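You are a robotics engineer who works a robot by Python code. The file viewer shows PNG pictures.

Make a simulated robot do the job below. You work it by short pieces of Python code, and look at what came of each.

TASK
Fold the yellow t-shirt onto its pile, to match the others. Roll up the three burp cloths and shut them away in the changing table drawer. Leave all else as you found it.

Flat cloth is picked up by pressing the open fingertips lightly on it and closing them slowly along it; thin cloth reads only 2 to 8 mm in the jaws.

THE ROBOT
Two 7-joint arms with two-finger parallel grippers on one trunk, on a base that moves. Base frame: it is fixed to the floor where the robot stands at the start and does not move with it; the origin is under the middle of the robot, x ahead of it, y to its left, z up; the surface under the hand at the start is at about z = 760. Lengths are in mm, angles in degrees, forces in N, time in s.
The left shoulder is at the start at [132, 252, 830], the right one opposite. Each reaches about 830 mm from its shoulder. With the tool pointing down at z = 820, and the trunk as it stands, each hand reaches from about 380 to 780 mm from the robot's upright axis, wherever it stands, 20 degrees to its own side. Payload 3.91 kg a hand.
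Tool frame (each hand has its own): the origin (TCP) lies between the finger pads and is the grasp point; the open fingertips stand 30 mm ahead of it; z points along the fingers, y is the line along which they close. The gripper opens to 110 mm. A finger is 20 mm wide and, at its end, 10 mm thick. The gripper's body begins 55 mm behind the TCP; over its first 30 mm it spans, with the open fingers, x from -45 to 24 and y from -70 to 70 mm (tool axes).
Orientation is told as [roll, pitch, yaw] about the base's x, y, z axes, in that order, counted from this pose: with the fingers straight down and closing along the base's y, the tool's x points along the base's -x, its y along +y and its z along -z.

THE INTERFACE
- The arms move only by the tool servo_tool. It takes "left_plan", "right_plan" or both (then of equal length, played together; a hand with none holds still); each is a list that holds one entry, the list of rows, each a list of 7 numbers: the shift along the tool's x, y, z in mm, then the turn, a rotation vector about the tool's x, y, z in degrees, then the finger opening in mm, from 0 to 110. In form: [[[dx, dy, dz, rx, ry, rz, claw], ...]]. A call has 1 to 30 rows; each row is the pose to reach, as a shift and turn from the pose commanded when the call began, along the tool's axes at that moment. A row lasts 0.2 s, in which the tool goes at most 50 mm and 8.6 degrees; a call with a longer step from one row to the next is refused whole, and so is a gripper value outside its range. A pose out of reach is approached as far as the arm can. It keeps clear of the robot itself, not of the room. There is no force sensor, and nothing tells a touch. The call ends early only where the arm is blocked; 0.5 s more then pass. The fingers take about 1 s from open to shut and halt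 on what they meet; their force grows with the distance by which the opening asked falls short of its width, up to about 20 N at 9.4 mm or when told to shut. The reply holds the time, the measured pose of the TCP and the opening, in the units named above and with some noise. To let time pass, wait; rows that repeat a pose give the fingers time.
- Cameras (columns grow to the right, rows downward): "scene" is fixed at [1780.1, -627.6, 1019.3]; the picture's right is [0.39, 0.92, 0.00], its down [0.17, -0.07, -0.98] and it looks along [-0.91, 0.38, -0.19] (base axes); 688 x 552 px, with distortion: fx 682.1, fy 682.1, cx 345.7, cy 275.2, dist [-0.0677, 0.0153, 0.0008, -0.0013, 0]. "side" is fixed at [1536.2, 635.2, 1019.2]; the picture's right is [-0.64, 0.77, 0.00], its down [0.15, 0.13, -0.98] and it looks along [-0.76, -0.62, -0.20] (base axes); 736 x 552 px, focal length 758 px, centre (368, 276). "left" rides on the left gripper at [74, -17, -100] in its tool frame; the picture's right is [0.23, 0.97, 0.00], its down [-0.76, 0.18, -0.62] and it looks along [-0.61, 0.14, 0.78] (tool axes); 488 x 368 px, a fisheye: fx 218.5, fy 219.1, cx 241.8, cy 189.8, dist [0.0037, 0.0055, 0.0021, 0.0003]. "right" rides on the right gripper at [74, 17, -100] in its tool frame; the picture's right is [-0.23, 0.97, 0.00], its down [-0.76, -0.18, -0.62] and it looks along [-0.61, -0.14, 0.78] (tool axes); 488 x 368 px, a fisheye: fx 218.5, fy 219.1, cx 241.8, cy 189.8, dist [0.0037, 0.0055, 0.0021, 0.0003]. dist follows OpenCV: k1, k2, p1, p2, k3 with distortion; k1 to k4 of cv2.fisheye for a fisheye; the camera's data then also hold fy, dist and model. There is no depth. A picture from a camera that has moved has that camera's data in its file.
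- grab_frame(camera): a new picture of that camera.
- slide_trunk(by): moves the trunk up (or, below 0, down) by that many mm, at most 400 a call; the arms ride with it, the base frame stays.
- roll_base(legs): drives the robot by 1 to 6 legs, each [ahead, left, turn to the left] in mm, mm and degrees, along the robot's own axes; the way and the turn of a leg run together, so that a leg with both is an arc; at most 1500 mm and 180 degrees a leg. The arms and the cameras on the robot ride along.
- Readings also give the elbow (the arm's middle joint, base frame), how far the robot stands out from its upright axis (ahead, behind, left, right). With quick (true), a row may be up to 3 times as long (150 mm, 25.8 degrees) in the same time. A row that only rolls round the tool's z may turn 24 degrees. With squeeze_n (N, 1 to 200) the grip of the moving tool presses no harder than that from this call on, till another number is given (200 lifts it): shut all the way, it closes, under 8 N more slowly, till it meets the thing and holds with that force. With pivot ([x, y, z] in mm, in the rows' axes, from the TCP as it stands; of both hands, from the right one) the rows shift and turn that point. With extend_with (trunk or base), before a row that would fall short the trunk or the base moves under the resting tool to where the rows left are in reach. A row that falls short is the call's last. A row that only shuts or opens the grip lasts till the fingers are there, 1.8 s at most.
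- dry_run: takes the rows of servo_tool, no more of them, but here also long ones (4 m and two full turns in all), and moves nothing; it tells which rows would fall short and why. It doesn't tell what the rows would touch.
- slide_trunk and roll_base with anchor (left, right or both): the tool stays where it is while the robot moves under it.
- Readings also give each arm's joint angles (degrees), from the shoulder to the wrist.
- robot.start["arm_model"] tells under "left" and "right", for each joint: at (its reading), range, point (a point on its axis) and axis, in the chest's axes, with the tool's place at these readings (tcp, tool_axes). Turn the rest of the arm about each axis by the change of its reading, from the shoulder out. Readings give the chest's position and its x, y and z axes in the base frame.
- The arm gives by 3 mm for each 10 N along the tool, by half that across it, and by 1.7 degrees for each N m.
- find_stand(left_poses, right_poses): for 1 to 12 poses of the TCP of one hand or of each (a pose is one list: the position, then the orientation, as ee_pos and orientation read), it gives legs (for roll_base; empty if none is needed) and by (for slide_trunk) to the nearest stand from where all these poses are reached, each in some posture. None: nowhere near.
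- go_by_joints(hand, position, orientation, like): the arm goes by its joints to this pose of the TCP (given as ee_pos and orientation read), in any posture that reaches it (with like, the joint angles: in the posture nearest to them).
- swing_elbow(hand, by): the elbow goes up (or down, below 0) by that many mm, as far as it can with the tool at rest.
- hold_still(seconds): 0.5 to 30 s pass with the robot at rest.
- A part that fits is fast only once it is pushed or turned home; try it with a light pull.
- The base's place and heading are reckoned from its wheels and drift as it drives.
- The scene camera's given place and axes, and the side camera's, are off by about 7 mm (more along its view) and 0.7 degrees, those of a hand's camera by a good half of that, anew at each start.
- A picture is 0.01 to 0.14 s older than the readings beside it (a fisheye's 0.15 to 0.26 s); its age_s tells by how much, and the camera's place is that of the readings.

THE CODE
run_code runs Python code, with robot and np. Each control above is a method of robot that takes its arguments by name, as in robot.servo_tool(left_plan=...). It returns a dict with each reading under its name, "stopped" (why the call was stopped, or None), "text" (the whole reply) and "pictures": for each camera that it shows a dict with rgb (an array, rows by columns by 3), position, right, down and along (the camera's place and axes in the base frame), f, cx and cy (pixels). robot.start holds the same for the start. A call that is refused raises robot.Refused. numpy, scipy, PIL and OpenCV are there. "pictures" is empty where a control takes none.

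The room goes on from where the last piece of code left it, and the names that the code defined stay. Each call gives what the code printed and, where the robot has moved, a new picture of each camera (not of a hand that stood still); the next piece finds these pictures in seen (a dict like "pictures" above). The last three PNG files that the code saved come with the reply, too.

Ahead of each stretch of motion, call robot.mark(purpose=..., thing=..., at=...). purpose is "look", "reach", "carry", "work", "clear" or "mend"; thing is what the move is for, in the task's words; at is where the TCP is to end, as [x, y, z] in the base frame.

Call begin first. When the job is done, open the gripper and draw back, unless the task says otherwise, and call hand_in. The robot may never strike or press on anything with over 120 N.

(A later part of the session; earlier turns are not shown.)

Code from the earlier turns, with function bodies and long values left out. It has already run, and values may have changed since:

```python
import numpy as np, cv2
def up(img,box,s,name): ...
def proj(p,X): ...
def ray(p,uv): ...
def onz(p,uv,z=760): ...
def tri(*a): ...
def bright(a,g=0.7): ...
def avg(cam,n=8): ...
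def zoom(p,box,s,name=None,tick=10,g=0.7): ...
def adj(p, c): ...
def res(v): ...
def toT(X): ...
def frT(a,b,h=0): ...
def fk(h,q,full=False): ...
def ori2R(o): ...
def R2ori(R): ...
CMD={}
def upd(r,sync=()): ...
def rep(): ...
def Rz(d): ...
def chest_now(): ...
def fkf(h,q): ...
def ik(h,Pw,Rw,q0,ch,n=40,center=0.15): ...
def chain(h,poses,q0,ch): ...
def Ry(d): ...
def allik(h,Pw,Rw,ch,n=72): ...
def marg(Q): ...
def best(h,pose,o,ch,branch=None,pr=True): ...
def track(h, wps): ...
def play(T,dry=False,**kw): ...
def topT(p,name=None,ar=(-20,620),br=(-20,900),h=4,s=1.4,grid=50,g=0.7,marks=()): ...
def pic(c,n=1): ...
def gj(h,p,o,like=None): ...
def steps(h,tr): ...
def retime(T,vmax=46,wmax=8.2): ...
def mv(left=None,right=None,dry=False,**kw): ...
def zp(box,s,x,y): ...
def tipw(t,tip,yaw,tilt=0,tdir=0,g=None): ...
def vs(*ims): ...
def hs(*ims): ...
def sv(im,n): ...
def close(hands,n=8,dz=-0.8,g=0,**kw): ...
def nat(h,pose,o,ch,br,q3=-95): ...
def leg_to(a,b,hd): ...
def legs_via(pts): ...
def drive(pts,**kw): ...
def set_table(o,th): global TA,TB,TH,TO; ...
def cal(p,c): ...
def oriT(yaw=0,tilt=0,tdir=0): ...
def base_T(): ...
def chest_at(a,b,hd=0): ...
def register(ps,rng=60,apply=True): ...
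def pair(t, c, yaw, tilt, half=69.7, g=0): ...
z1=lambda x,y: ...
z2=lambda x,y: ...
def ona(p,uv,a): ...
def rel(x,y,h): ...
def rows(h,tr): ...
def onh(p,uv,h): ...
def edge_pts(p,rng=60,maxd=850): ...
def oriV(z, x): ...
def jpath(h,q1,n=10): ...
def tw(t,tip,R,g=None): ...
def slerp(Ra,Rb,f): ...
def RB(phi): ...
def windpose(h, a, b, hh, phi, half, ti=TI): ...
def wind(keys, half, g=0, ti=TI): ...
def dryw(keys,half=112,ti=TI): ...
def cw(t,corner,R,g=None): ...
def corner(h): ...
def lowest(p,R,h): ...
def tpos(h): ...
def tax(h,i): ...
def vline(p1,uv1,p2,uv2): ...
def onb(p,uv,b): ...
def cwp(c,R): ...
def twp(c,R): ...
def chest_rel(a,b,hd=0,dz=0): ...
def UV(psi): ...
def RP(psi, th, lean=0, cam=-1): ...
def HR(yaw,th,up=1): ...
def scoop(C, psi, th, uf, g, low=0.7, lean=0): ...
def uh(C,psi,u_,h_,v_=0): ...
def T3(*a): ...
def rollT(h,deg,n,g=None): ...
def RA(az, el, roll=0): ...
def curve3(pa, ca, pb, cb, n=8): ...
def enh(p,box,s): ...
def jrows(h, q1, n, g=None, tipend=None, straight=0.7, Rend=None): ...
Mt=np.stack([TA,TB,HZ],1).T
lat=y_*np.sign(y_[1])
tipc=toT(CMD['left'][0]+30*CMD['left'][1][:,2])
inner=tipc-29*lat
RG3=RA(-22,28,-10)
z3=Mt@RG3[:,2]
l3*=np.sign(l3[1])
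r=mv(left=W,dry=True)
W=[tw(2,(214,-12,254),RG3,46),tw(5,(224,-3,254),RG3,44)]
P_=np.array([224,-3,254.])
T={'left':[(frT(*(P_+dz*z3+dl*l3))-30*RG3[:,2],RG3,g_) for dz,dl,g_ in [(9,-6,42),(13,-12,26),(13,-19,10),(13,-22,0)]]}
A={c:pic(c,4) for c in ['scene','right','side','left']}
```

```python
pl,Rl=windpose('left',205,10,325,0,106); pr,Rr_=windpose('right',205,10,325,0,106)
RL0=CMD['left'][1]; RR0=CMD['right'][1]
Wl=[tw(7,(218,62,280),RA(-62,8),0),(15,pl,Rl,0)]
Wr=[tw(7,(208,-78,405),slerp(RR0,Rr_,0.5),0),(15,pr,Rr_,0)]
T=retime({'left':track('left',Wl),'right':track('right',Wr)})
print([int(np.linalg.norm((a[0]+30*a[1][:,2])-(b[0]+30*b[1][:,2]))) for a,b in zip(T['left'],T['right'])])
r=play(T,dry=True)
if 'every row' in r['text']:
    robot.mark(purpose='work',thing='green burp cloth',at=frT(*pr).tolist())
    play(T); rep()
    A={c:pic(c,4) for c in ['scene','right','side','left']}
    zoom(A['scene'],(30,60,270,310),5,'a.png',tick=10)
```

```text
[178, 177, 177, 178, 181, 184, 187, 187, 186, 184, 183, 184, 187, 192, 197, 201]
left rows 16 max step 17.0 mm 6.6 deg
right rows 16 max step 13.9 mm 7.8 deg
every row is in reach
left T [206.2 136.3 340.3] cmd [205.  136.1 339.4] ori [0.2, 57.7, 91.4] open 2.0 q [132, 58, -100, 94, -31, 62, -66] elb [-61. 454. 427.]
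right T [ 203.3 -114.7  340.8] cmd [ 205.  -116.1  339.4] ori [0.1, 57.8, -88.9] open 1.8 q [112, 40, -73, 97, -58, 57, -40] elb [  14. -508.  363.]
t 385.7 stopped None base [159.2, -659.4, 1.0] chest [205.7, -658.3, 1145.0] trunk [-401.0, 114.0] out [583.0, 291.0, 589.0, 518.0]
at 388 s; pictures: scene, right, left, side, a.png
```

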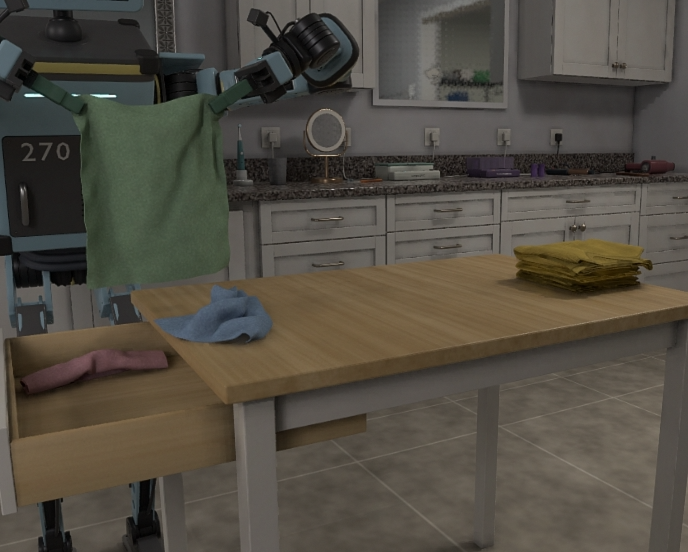

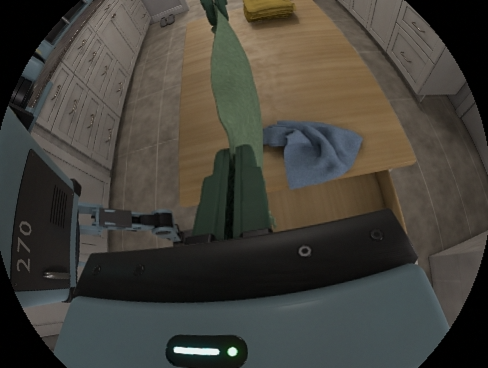

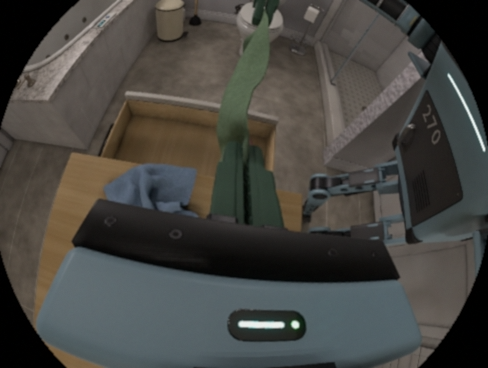

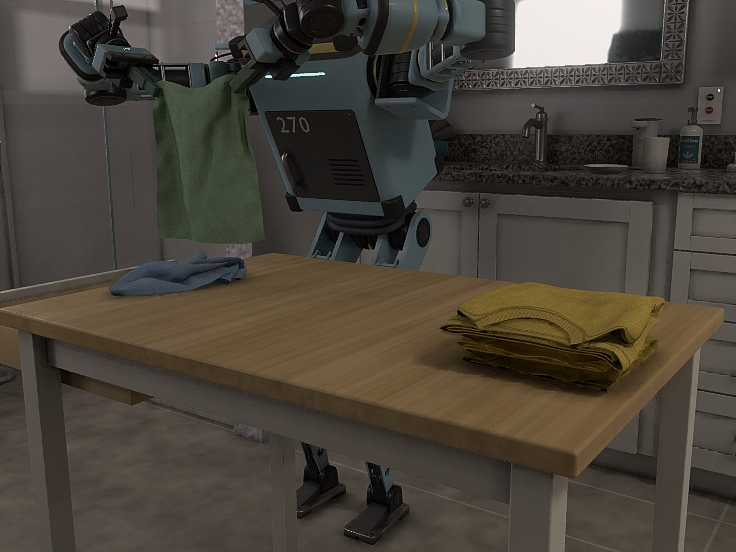

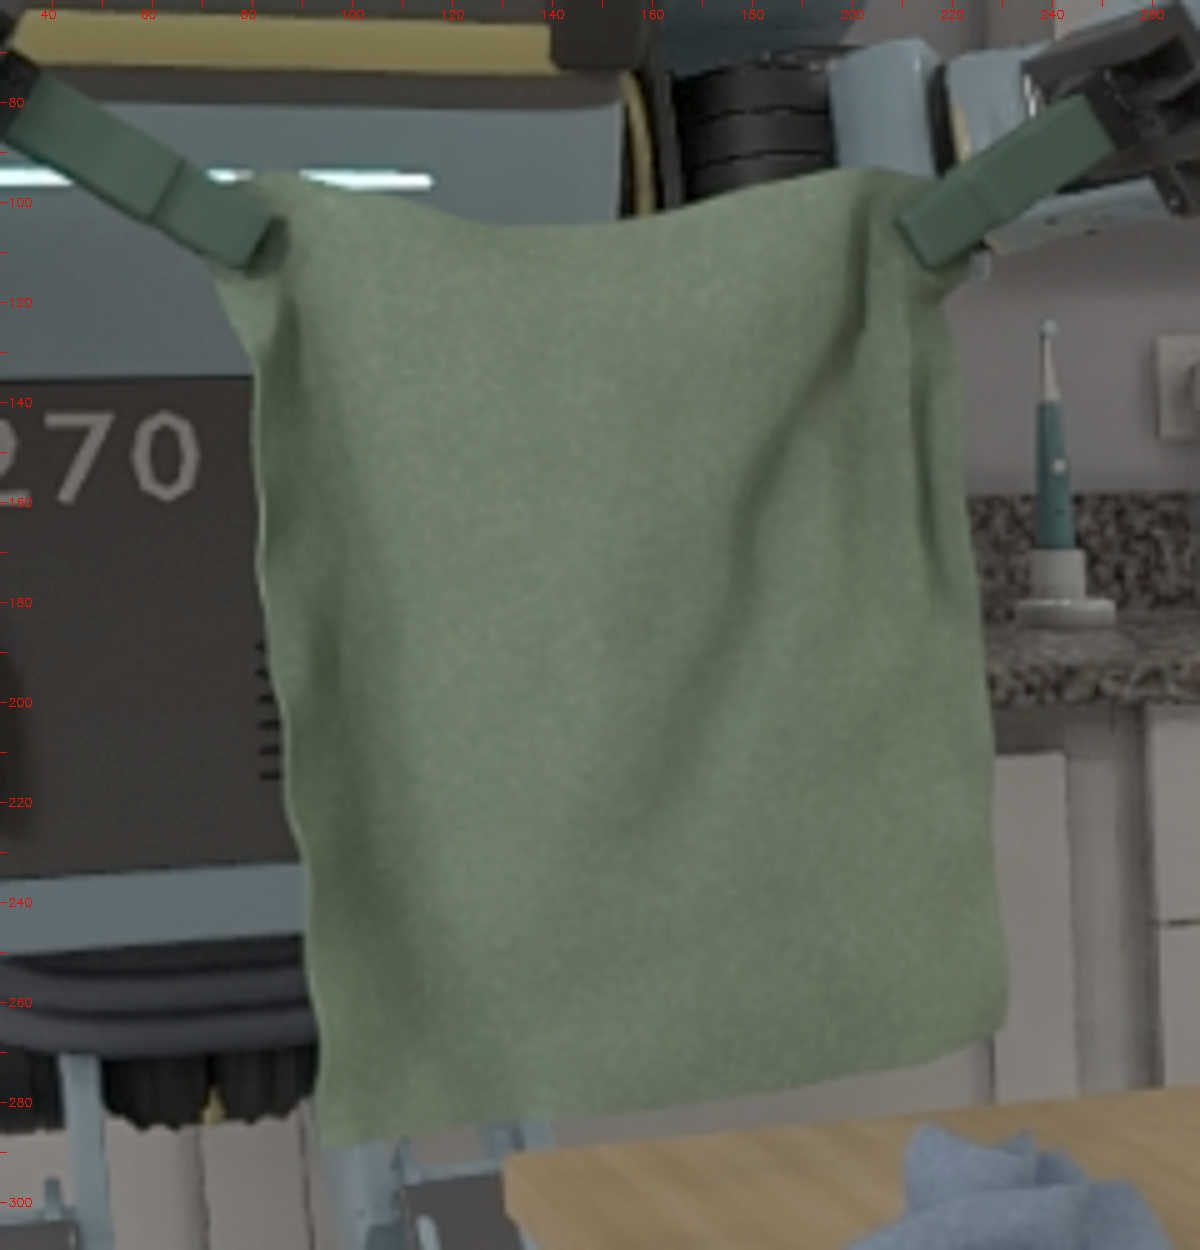

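```python
K1=[(0,205,10,325,0),(3,202,7,321,14),(9,190,-8,305,60),(19,164,-30,272,138),(27,130,-48,255,200)]
K2=[(27,130,-48,255,200),(30,119,-51,252,218),(37,114,-50,246,270),(46,164,10,218,340),(53,200,75,180,388)]
K3=[(53,200,75,180,388),(57,205,105,135,388),(62,150,122,85,388),(69,72,128,27,386)]
T=dryw(K1+K2[1:]+K3[1:],111)
T=wind(K1,[106,110,111,111,111]); r=play(T,dry=True)
```

```text
every row is in reach
left rows 27 max step 7.2 mm 8.3 deg
right rows 27 max step 7.2 mm 8.3 deg
every row is in reach
at 388 s; pictures: scene, side
```

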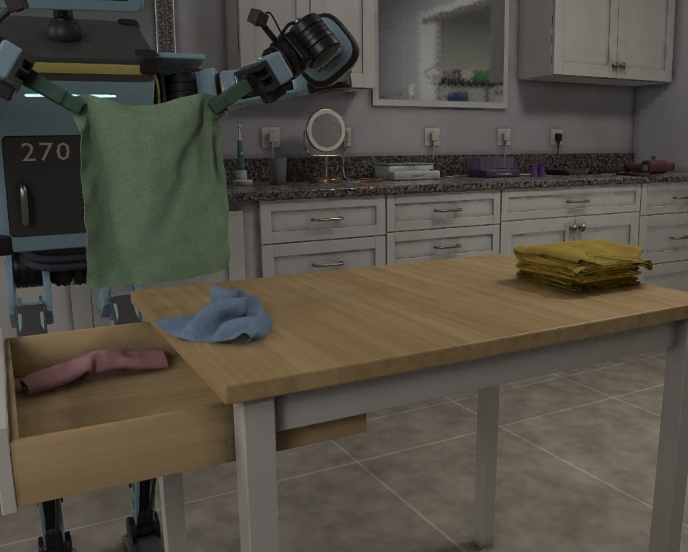

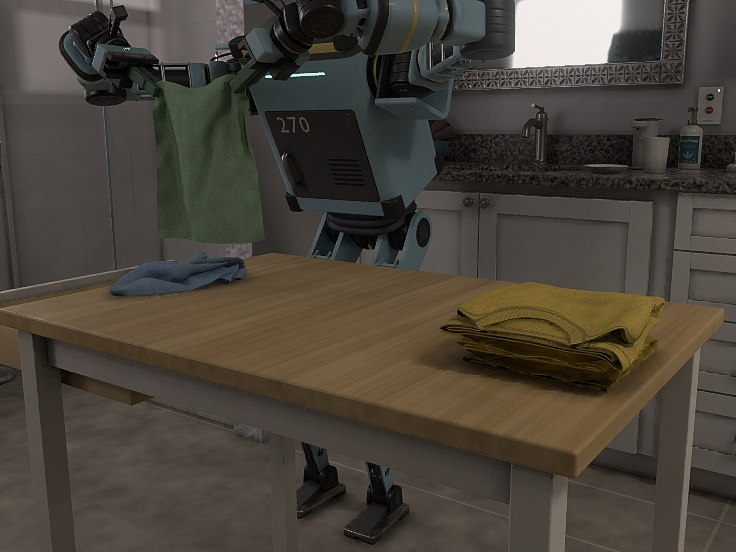

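```python
robot.mark(purpose='work',thing='green burp cloth',at=T['right'][-1][0].tolist())
play(T); rep()
A={c:pic(c,3) for c in ['scene','right','side','left']}
sv(hs(zoom(A['scene'],(0,110,210,320),5,tick=10),zoom(A['side'],(130,70,300,280),5,tick=10)),'a.png')
```

```text
left T [124.4  81.6 240.7] cmd [125.1  83.1 241.5] ori [-145.2, -52.7, 62.0] open 2.0 q [109, 55, -124, 109, 55, 67, 38] elb [-49. 445. 334.]
right T [ 122.6 -177.8  240.4] cmd [ 125.1 -179.1  241.5] ori [145.4, -52.7, -60.2] open 1.8 q [80, 55, -85, 110, 38, 50, 48] elb [ -87. -570.  248.]
t 394.0 stopped None base [159.1, -659.4, 1.0] chest [205.7, -658.4, 1145.4] trunk [-401.0, 114.0] out [497.0, 291.0, 588.0, 576.0]
at 395 s; pictures: scene, right, left, side, a.png
```

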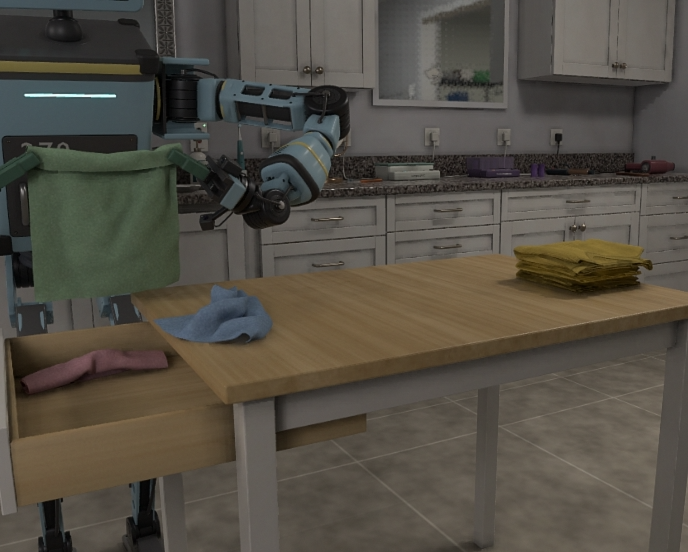

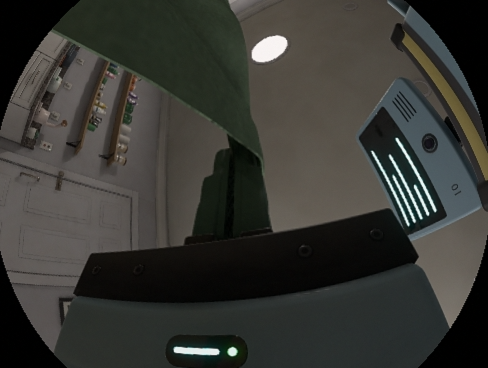

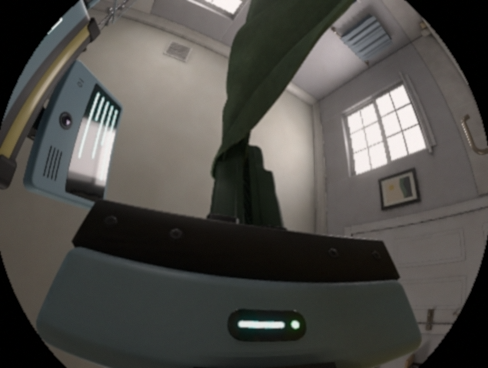

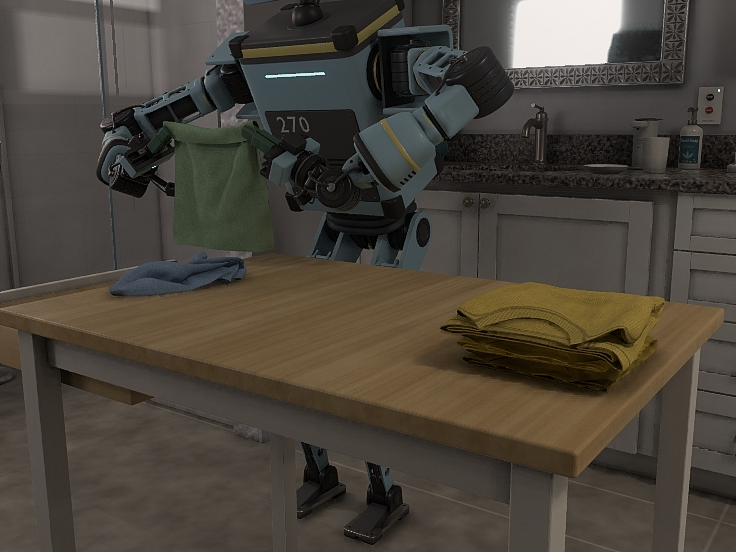

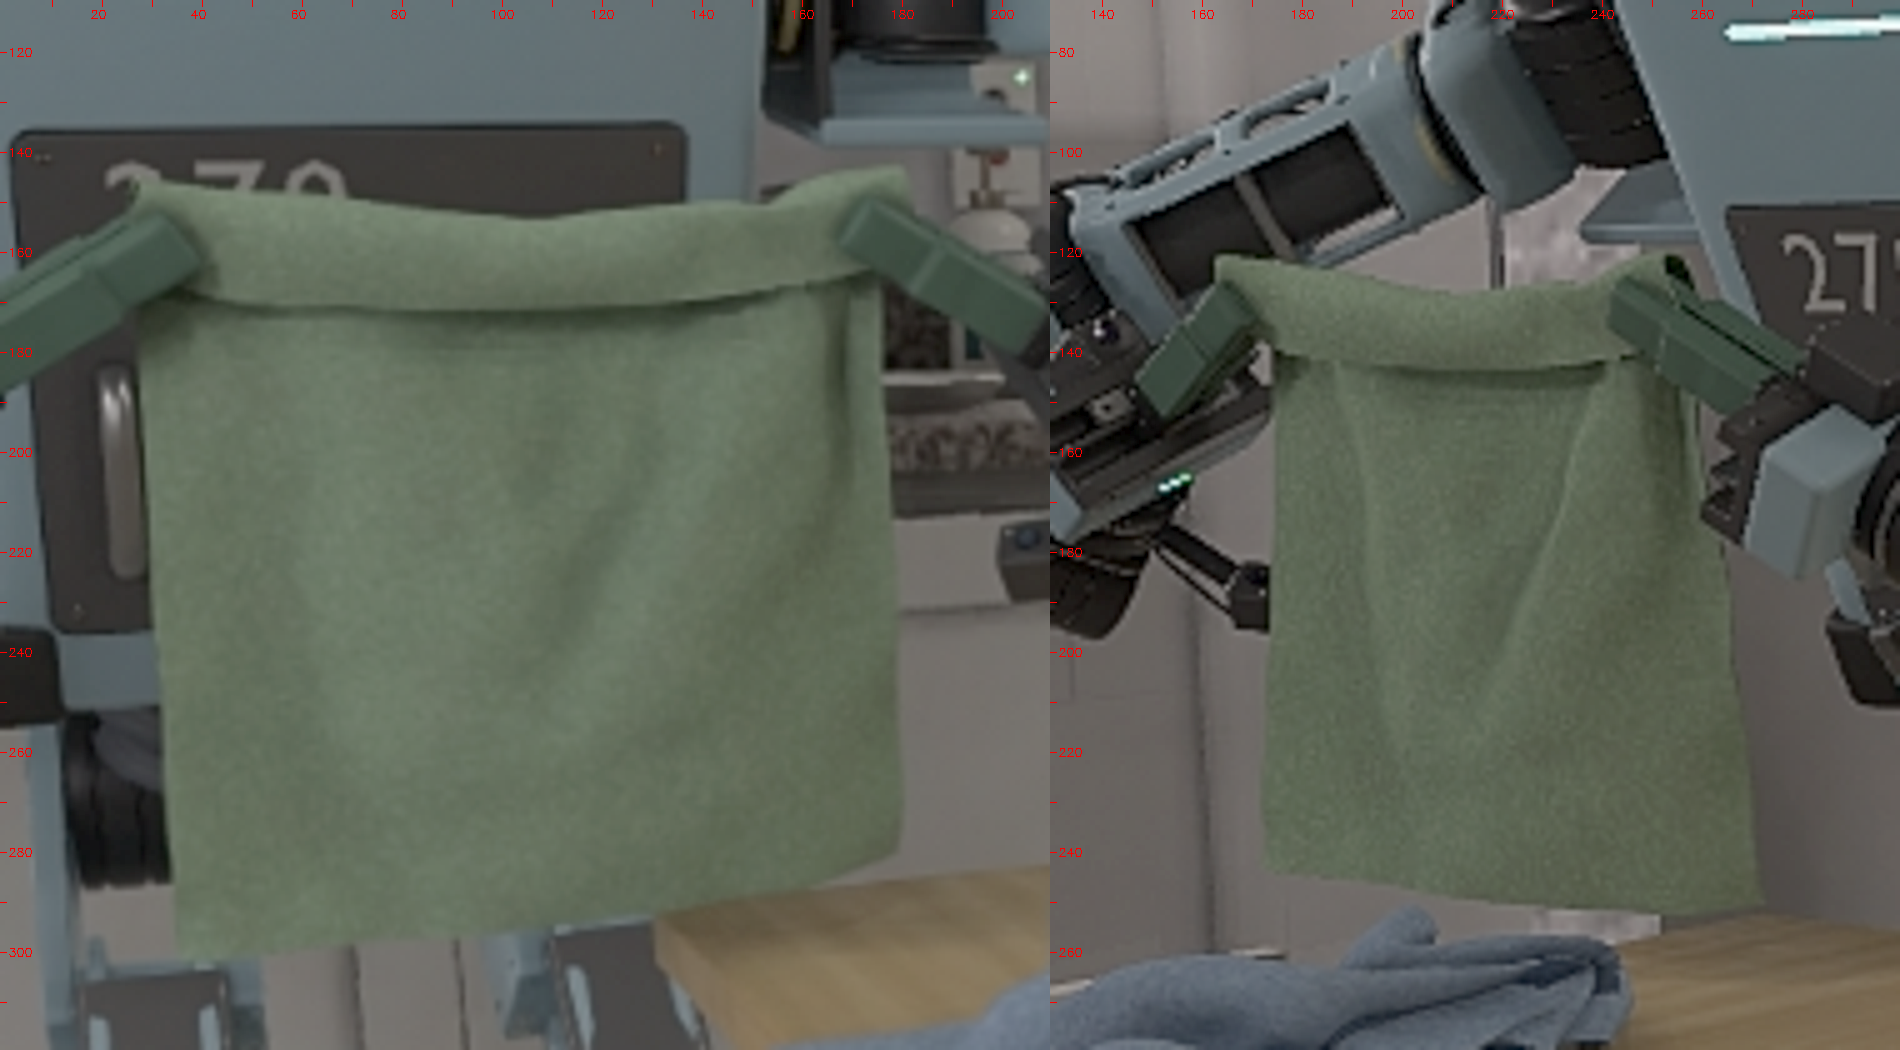

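```python
K2=[(0,130,-48,255,200),(3,121,-51,252,215),(10,114,-50,246,268),(19,164,10,222,338),(26,195,80,200,388)]
T=wind(K2,[111,113,113.5,113.5,113.5]); r=play(T,dry=True)
if 'every row' in r['text']:
    robot.mark(purpose='work',thing='green burp cloth',at=T['right'][-1][0].tolist())
    play(T); rep()
    A={c:pic(c,3) for c in ['scene','right','side','left']}
    sv(hs(zoom(A['scene'],(90,140,300,320),5,tick=10),zoom(A['side'],(150,100,320,280),5,tick=10)),'a.png')
```

```text
left rows 26 max step 13.2 mm 8.1 deg
right rows 26 max step 13.2 mm 8.1 deg
every row is in reach
left T [201.9 213.7 215.7] cmd [201.8 213.6 212.7] ori [44.9, 48.4, 127.9] open 2.0 q [108, 56, -89, 75, 149, -84, 117] elb [-47. 448. 346.]
right T [199.8 -51.6 214.3] cmd [201.8 -53.6 212.7] ori [-44.9, 48.7, -125.7] open 2.1 q [121, 26, -109, 82, 164, -49, 123] elb [  52. -436.  390.]
t 401.6 stopped None base [159.1, -659.4, 1.0] chest [205.7, -658.3, 1145.2] trunk [-401.0, 114.0] out [622.0, 291.0, 574.0, 449.0]
at 402 s; pictures: scene, right, left, side, a.png
```

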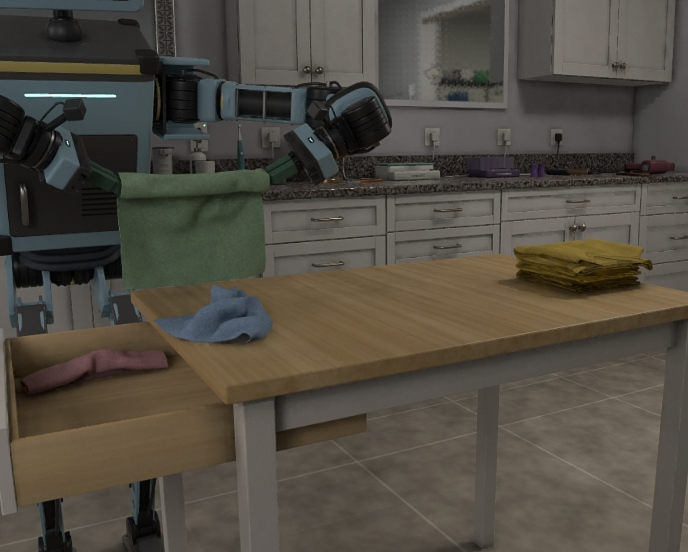

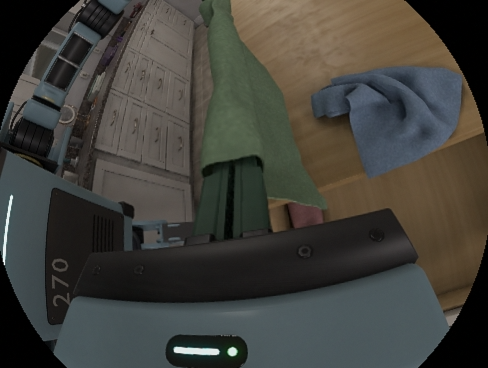

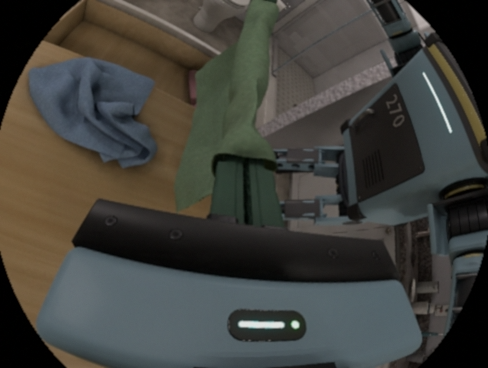

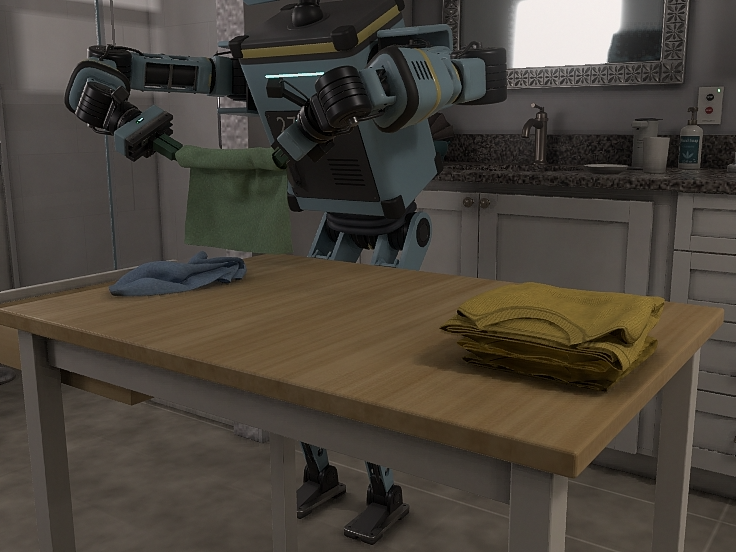

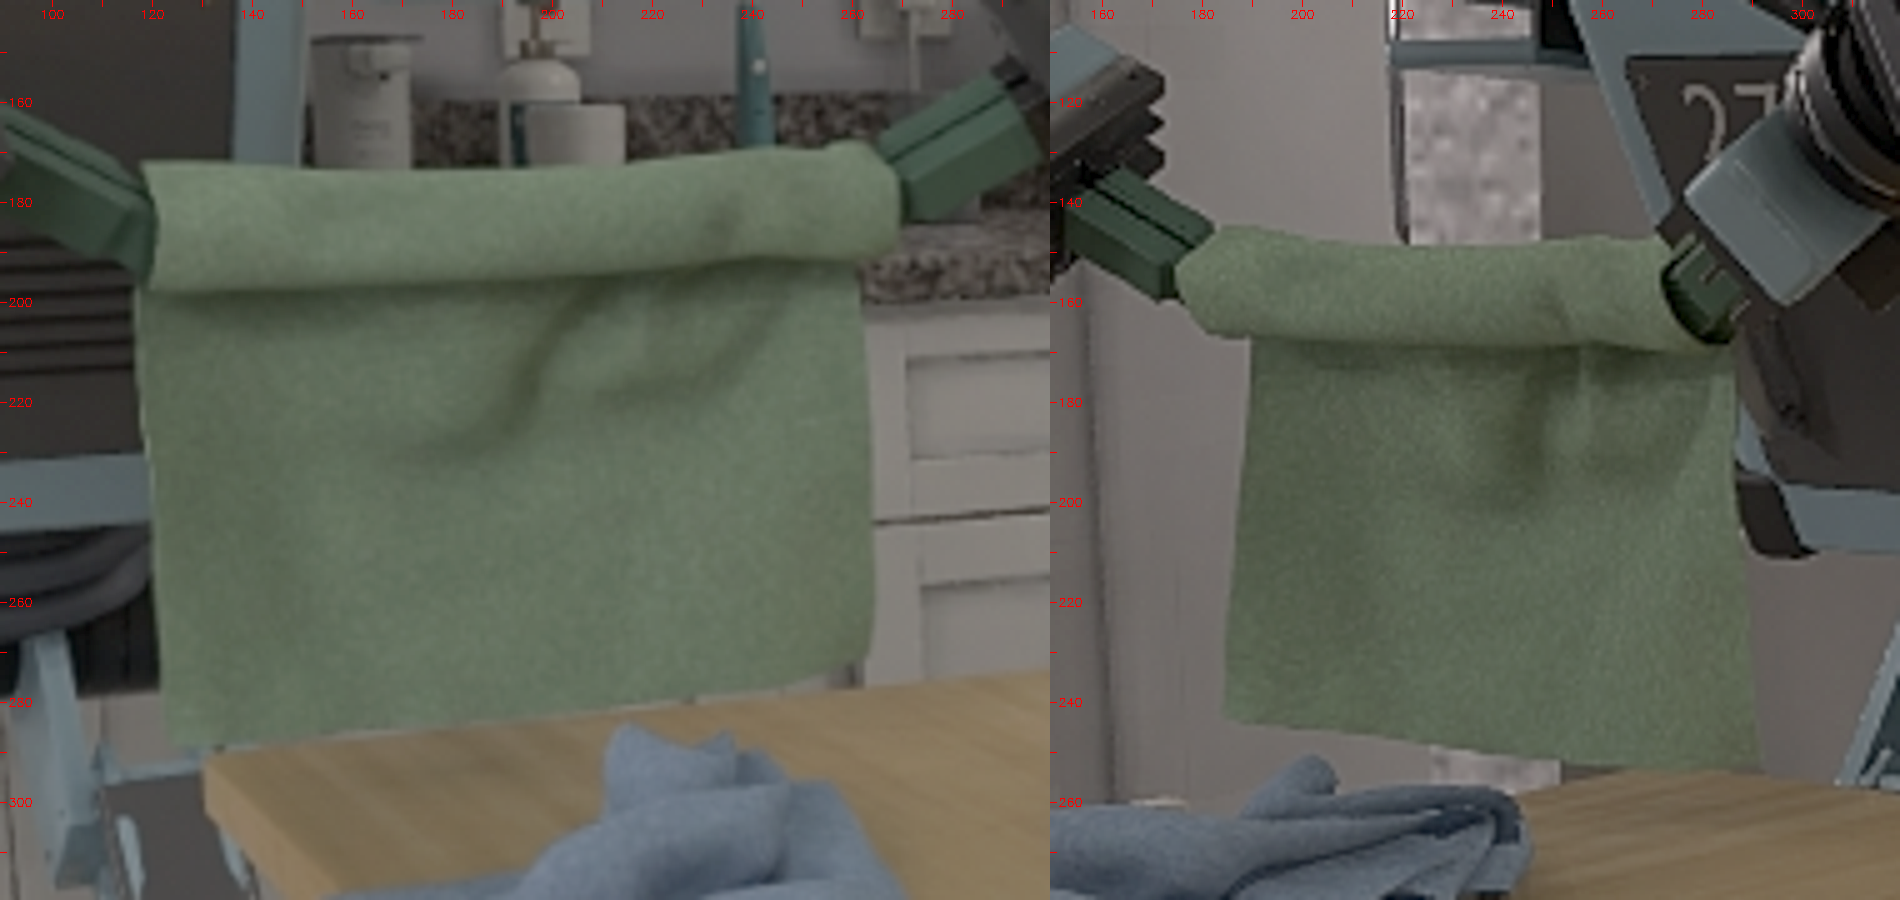

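```python
K3=[(0,195,80,200,388),(4,201,122,160,388),(8,160,131,104,388),(12,105,131,58,387),(16,60,131,24,386)]
T=wind(K3,113.5); r=play(T,dry=True)
if 'every row' in r['text']:
    robot.mark(purpose='work',thing='green burp cloth',at=T['right'][-1][0].tolist())
    play(T); rep()
    A={c:pic(c,3) for c in ['scene','right','side','left']}
    sv(hs(zoom(A['scene'],(100,220,300,320),5,tick=10),zoom(A['side'],(200,190,380,290),5,tick=10)),'a.png')
```

```text
left rows 16 max step 20.0 mm 0.3 deg
right rows 16 max step 20.0 mm 0.3 deg
every row is in reach
left T [ 66.3 264.8  37.7] cmd [ 66.3 264.6  36.9] ori [43.1, 49.6, 126.6] open 2.0 q [81, 69, -88, 87, 146, -72, 93] elb [-142.  491.  292.]
right T [65.1 -1.1 37.7] cmd [66.3 -2.6 36.9] ori [-42.8, 49.5, -123.9] open 2.1 q [92, 26, -103, 96, 129, -27, 133] elb [  24. -435.  241.]
t 406.2 stopped None base [159.2, -659.4, 1.0] chest [205.6, -658.7, 1147.0] trunk [-401.0, 114.0] out [488.0, 290.0, 615.0, 439.0]
at 406 s; pictures: scene, right, left, side, a.png
```

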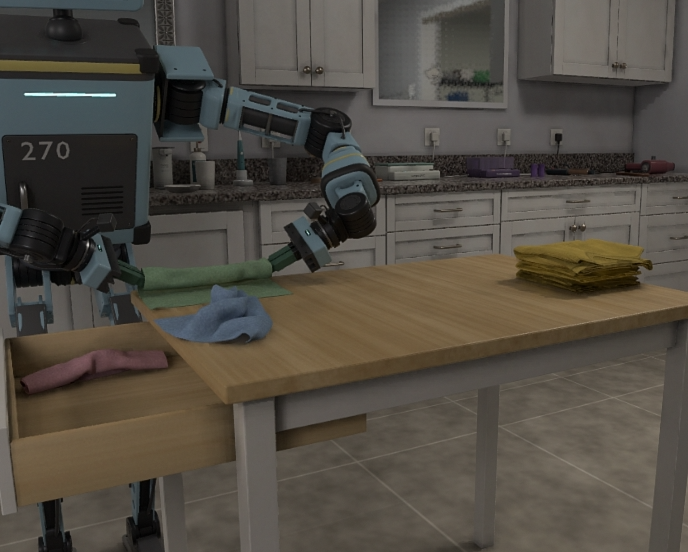

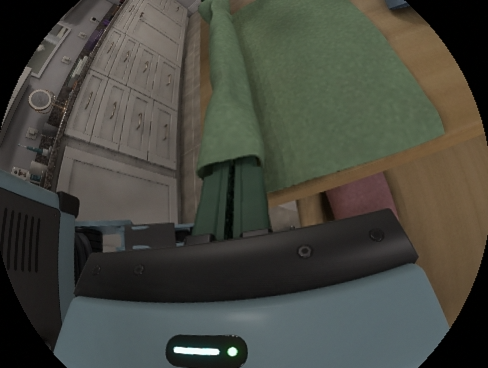

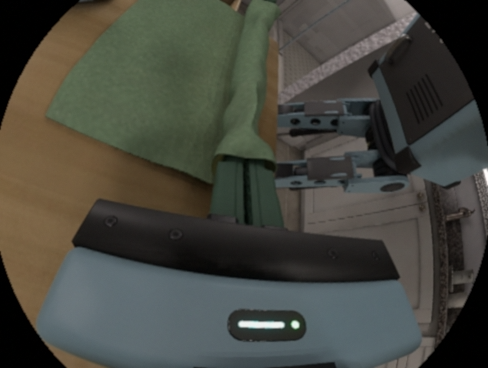

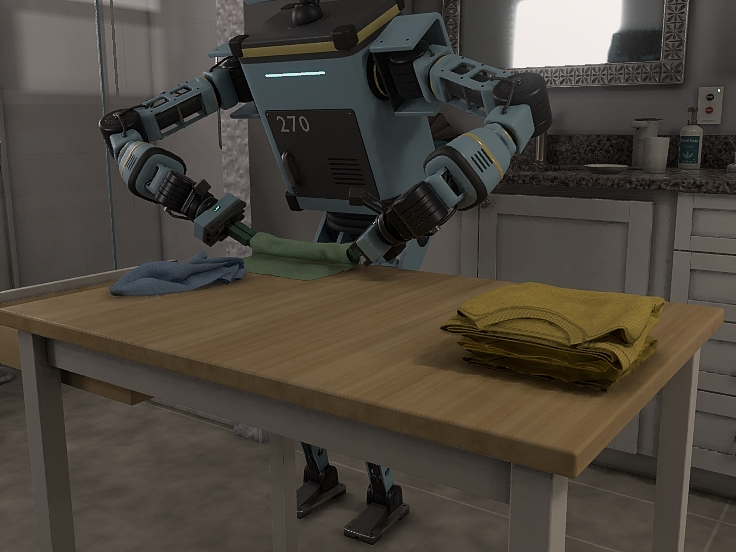

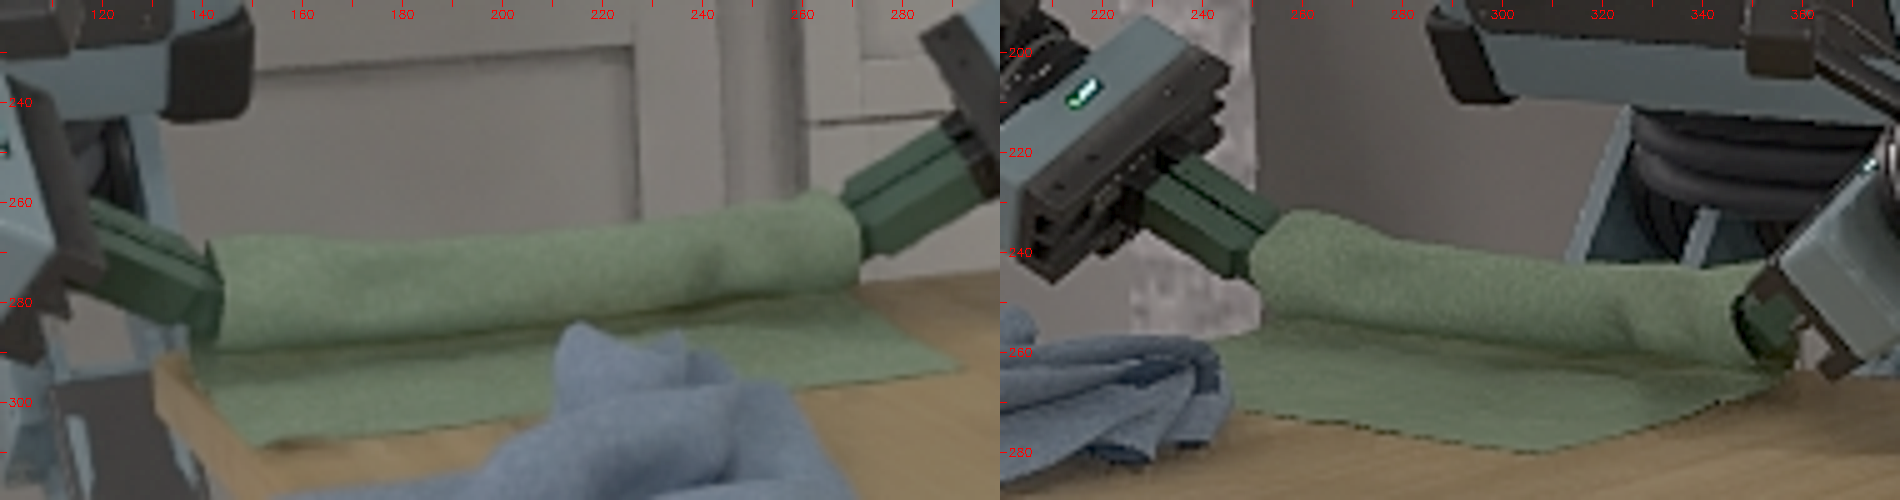

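```python
T=wind([(0,60,131,24,386),(1,60,131,24,386),(3,60,131,24,386),(6,60,131,34,378),(8,60,131,48,366)],[113.5,113,126,150,160],9)
robot.mark(purpose='clear',thing='green burp cloth',at=T['right'][-1][0].tolist())
play(T); rep()
A={c:pic(c,4) for c in ['scene','right','side','left']}
sv(hs(zoom(A['right'],(170,0,400,190),4,tick=10),zoom(A['left'],(80,0,310,190),4,tick=10)),'a.png')
sv(hs(zoom(A['scene'],(100,220,300,320),5,tick=10),zoom(A['side'],(200,190,380,290),5,tick=10)),'b.png')
```

```text
left T [ 60.7 309.4  62.3] cmd [ 61.5 311.1  62.3] ori [10.9, 57.5, 100.4] open 8.4 q [77, 80, -82, 93, 147, -65, 74] elb [-190.  512.  327.]
right T [ 60.2 -48.1  63.3] cmd [ 61.5 -49.1  62.3] ori [-10.6, 57.4, -97.7] open 9.4 q [104, 34, -115, 112, 111, -10, 139] elb [  23. -477.  306.]
t 413.1 stopped None base [159.1, -659.4, 1.0] chest [205.5, -658.5, 1147.0] trunk [-401.0, 114.0] out [466.0, 291.0, 639.0, 488.0]
at 413 s; pictures: scene, right, left, side, a.png, b.png
```

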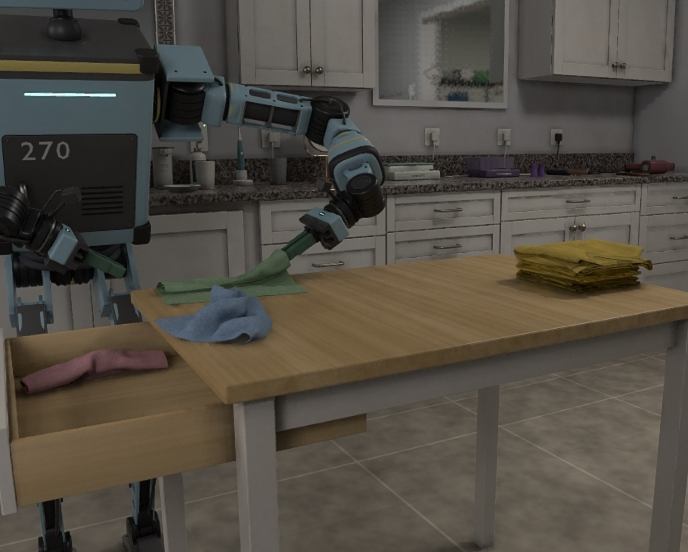

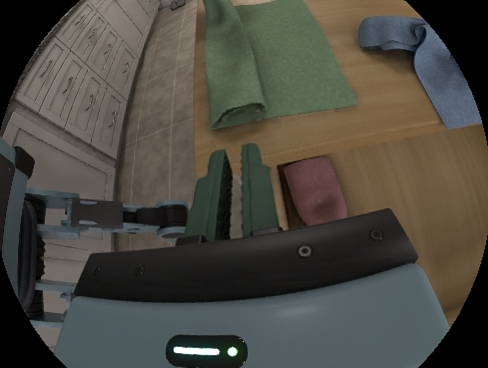

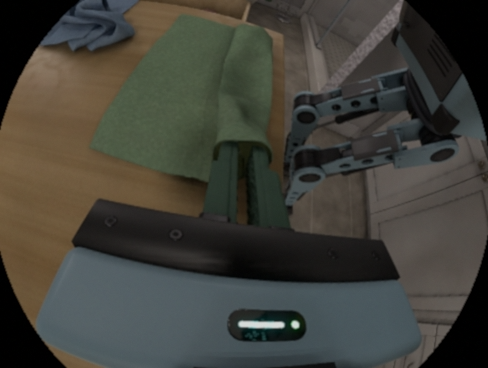

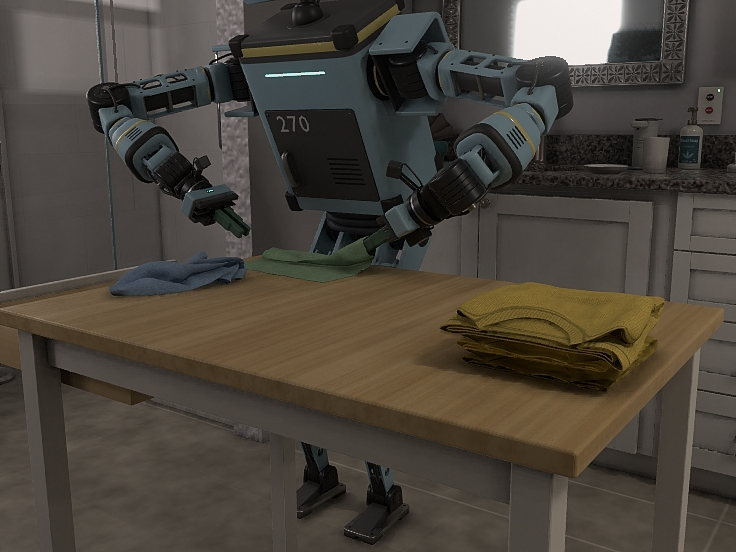

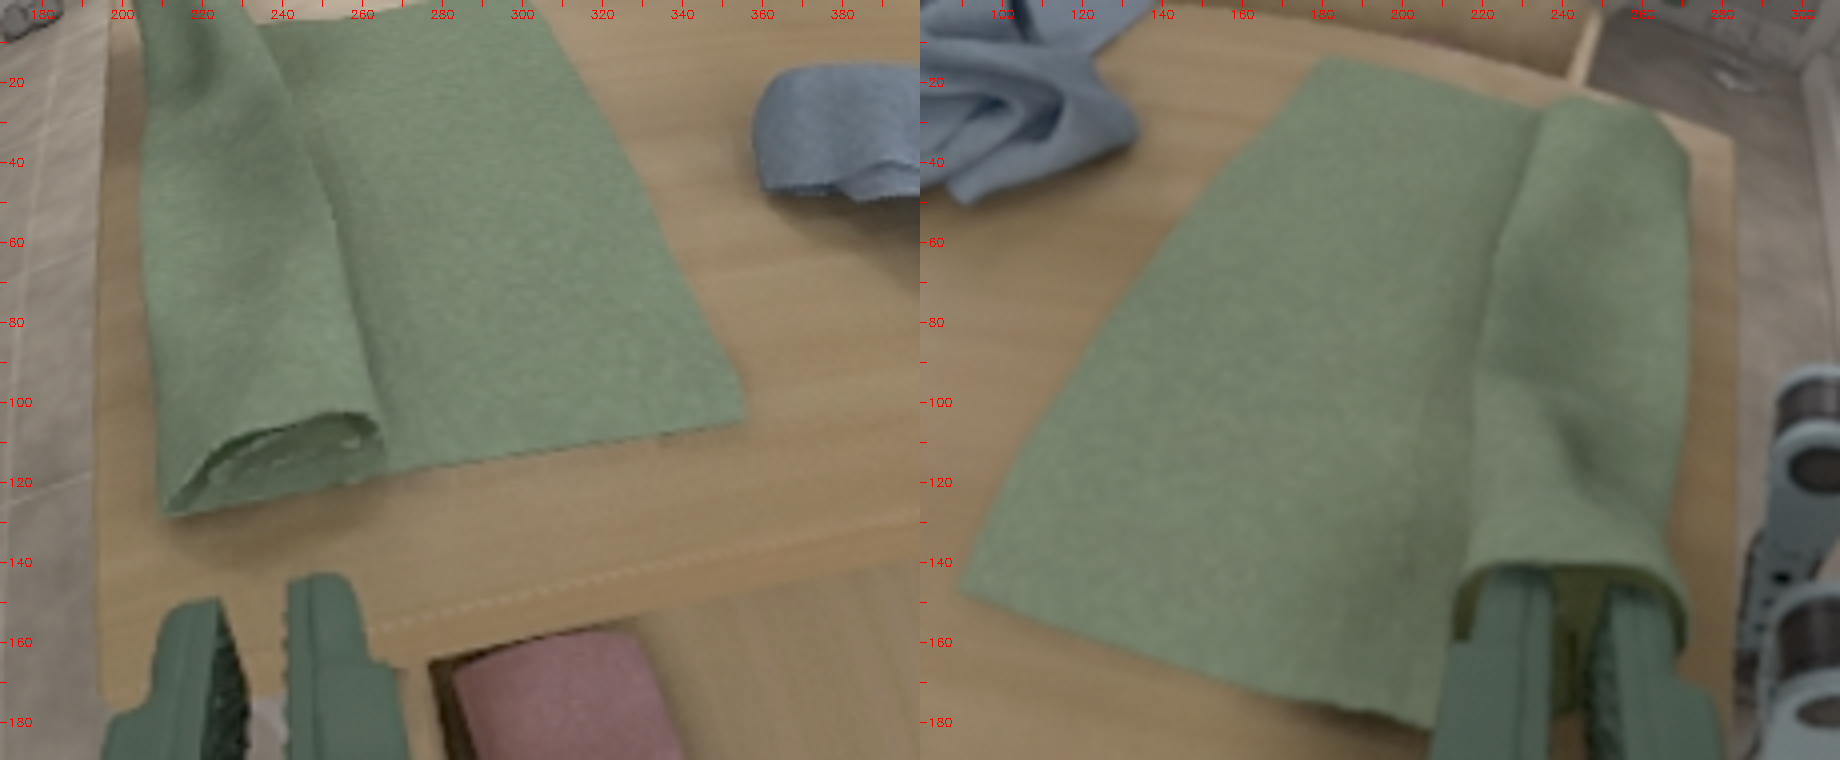

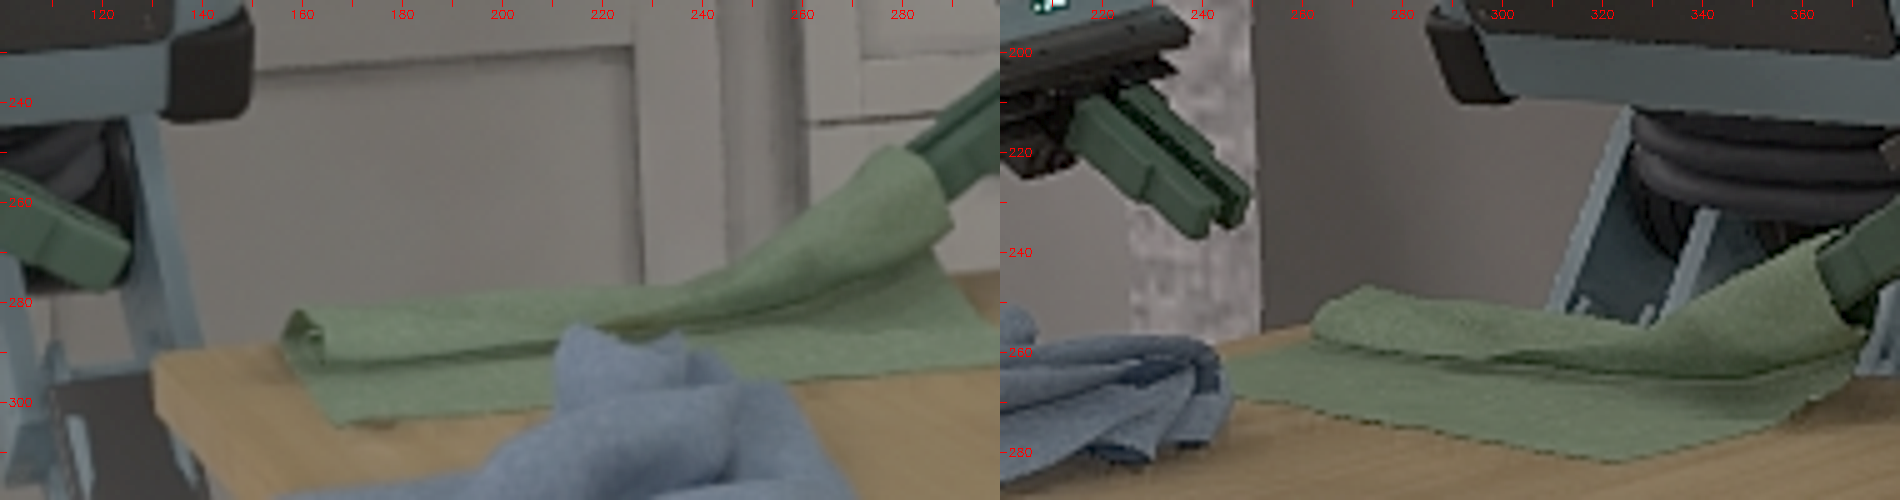

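```python
def GF(h,phi,ti=45,psi=0): return Rz(psi)@RB(phi)@(oriT(90,ti,-90) if h=='left' else oriT(-90,ti,90))
cl=corner('left'); print(cl)
Wl=[cw(3,(59,295,16),GF('left',2,50),9),cw(6,(58,306,10),GF('left',0,38),9),cw(9,(57,322,32),GF('left',-4,36),12),cw(12,(56,318,62),GF('left',-10,40),30)]
Wr=[cw(6,(52,20,58),GF('right',-8,50),30),cw(12,(46,80,48),GF('right',-18,45),46)]
r=mv(left=Wl,right=Wr,dry=True)
if 'every row' in r['text']:
    robot.mark(purpose='mend',thing='green burp cloth',at=frT(*Wl[-1][1]).tolist())
    mv(left=Wl,right=Wr); rep()
    A={c:pic(c,4) for c in ['scene','right','side','left']}
    zoom(A['left'],(60,0,330,200),6,'a.png',tick=10)
    sv(hs(zoom(A['scene'],(120,220,320,320),5,tick=10),zoom(A['side'],(220,190,400,290),5,tick=10)),'b.png')
```

```text
[ 58.2 289.3  38. ]
left rows 12 max step 11.5 mm 4.6 deg
right rows 12 max step 13.1 mm 2.9 deg
right hand would fall short: row 11, 12 (row 11: the arm would meet the robot's body; short by 6.0 mm and 1.0 degrees; another posture of the arm reaches the last pose; with extend_with the robot looks for a place from which the rows are in reach)
at 413 s; pictures: scene, side
```

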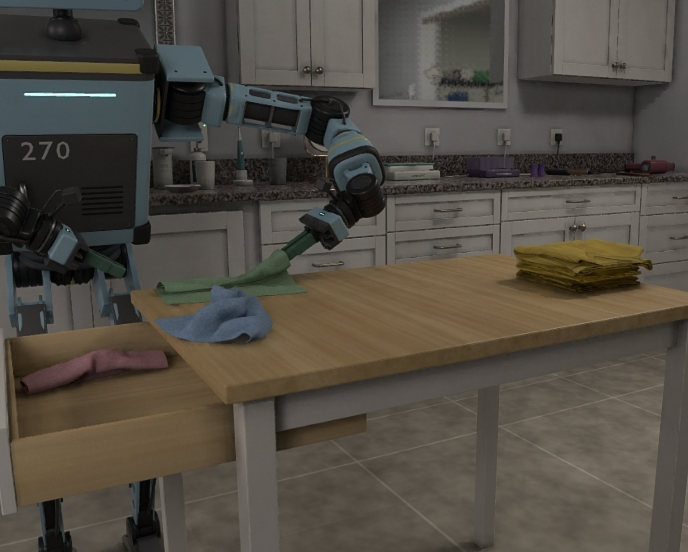

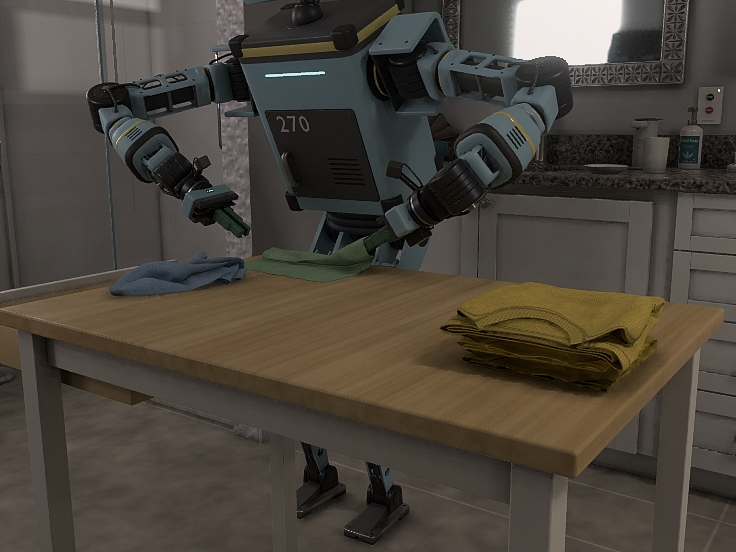

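```python
Wr=[cw(6,(55,15,55),GF('right',-2,57),30),cw(12,(52,72,48),GF('right',-10,56),46)]
r=mv(left=Wl,right=Wr,dry=True)
if 'every row' in r['text']:
    robot.mark(purpose='mend',thing='green burp cloth',at=frT(*Wl[-1][1]).tolist())
    mv(left=Wl,right=Wr); rep()
    A={c:pic(c,4) for c in ['scene','right','side','left']}
    zoom(A['left'],(60,0,330,200),6,'a.png',tick=10)
    sv(hs(zoom(A['scene'],(120,220,320,320),5,tick=10),zoom(A['side'],(220,190,400,290),5,tick=10)),'b.png')
```

```text
left rows 12 max step 11.5 mm 4.6 deg
right rows 12 max step 12.0 mm 1.6 deg
every row is in reach
left T [ 52.  329.6  90.4] cmd [ 50.9 329.6  91. ] ori [-12.9, 39.1, 82.8] open 30.1 q [80, 92, -81, 110, 127, -50, 81] elb [-239.  521.  375.]
right T [45.9 53.7 73.8] cmd [47.6 52.7 72.7] ori [17.9, 54.3, -73.9] open 45.7 q [128, -3, -142, 111, 140, 28, 129] elb [  69. -282.  426.]
t 416.3 stopped None base [159.2, -659.5, 1.0] chest [205.8, -658.6, 1149.3] trunk [-401.0, 114.0] out [457.0, 290.0, 647.0, 315.0]
at 416 s; pictures: scene, right, left, side, a.png, b.png
```

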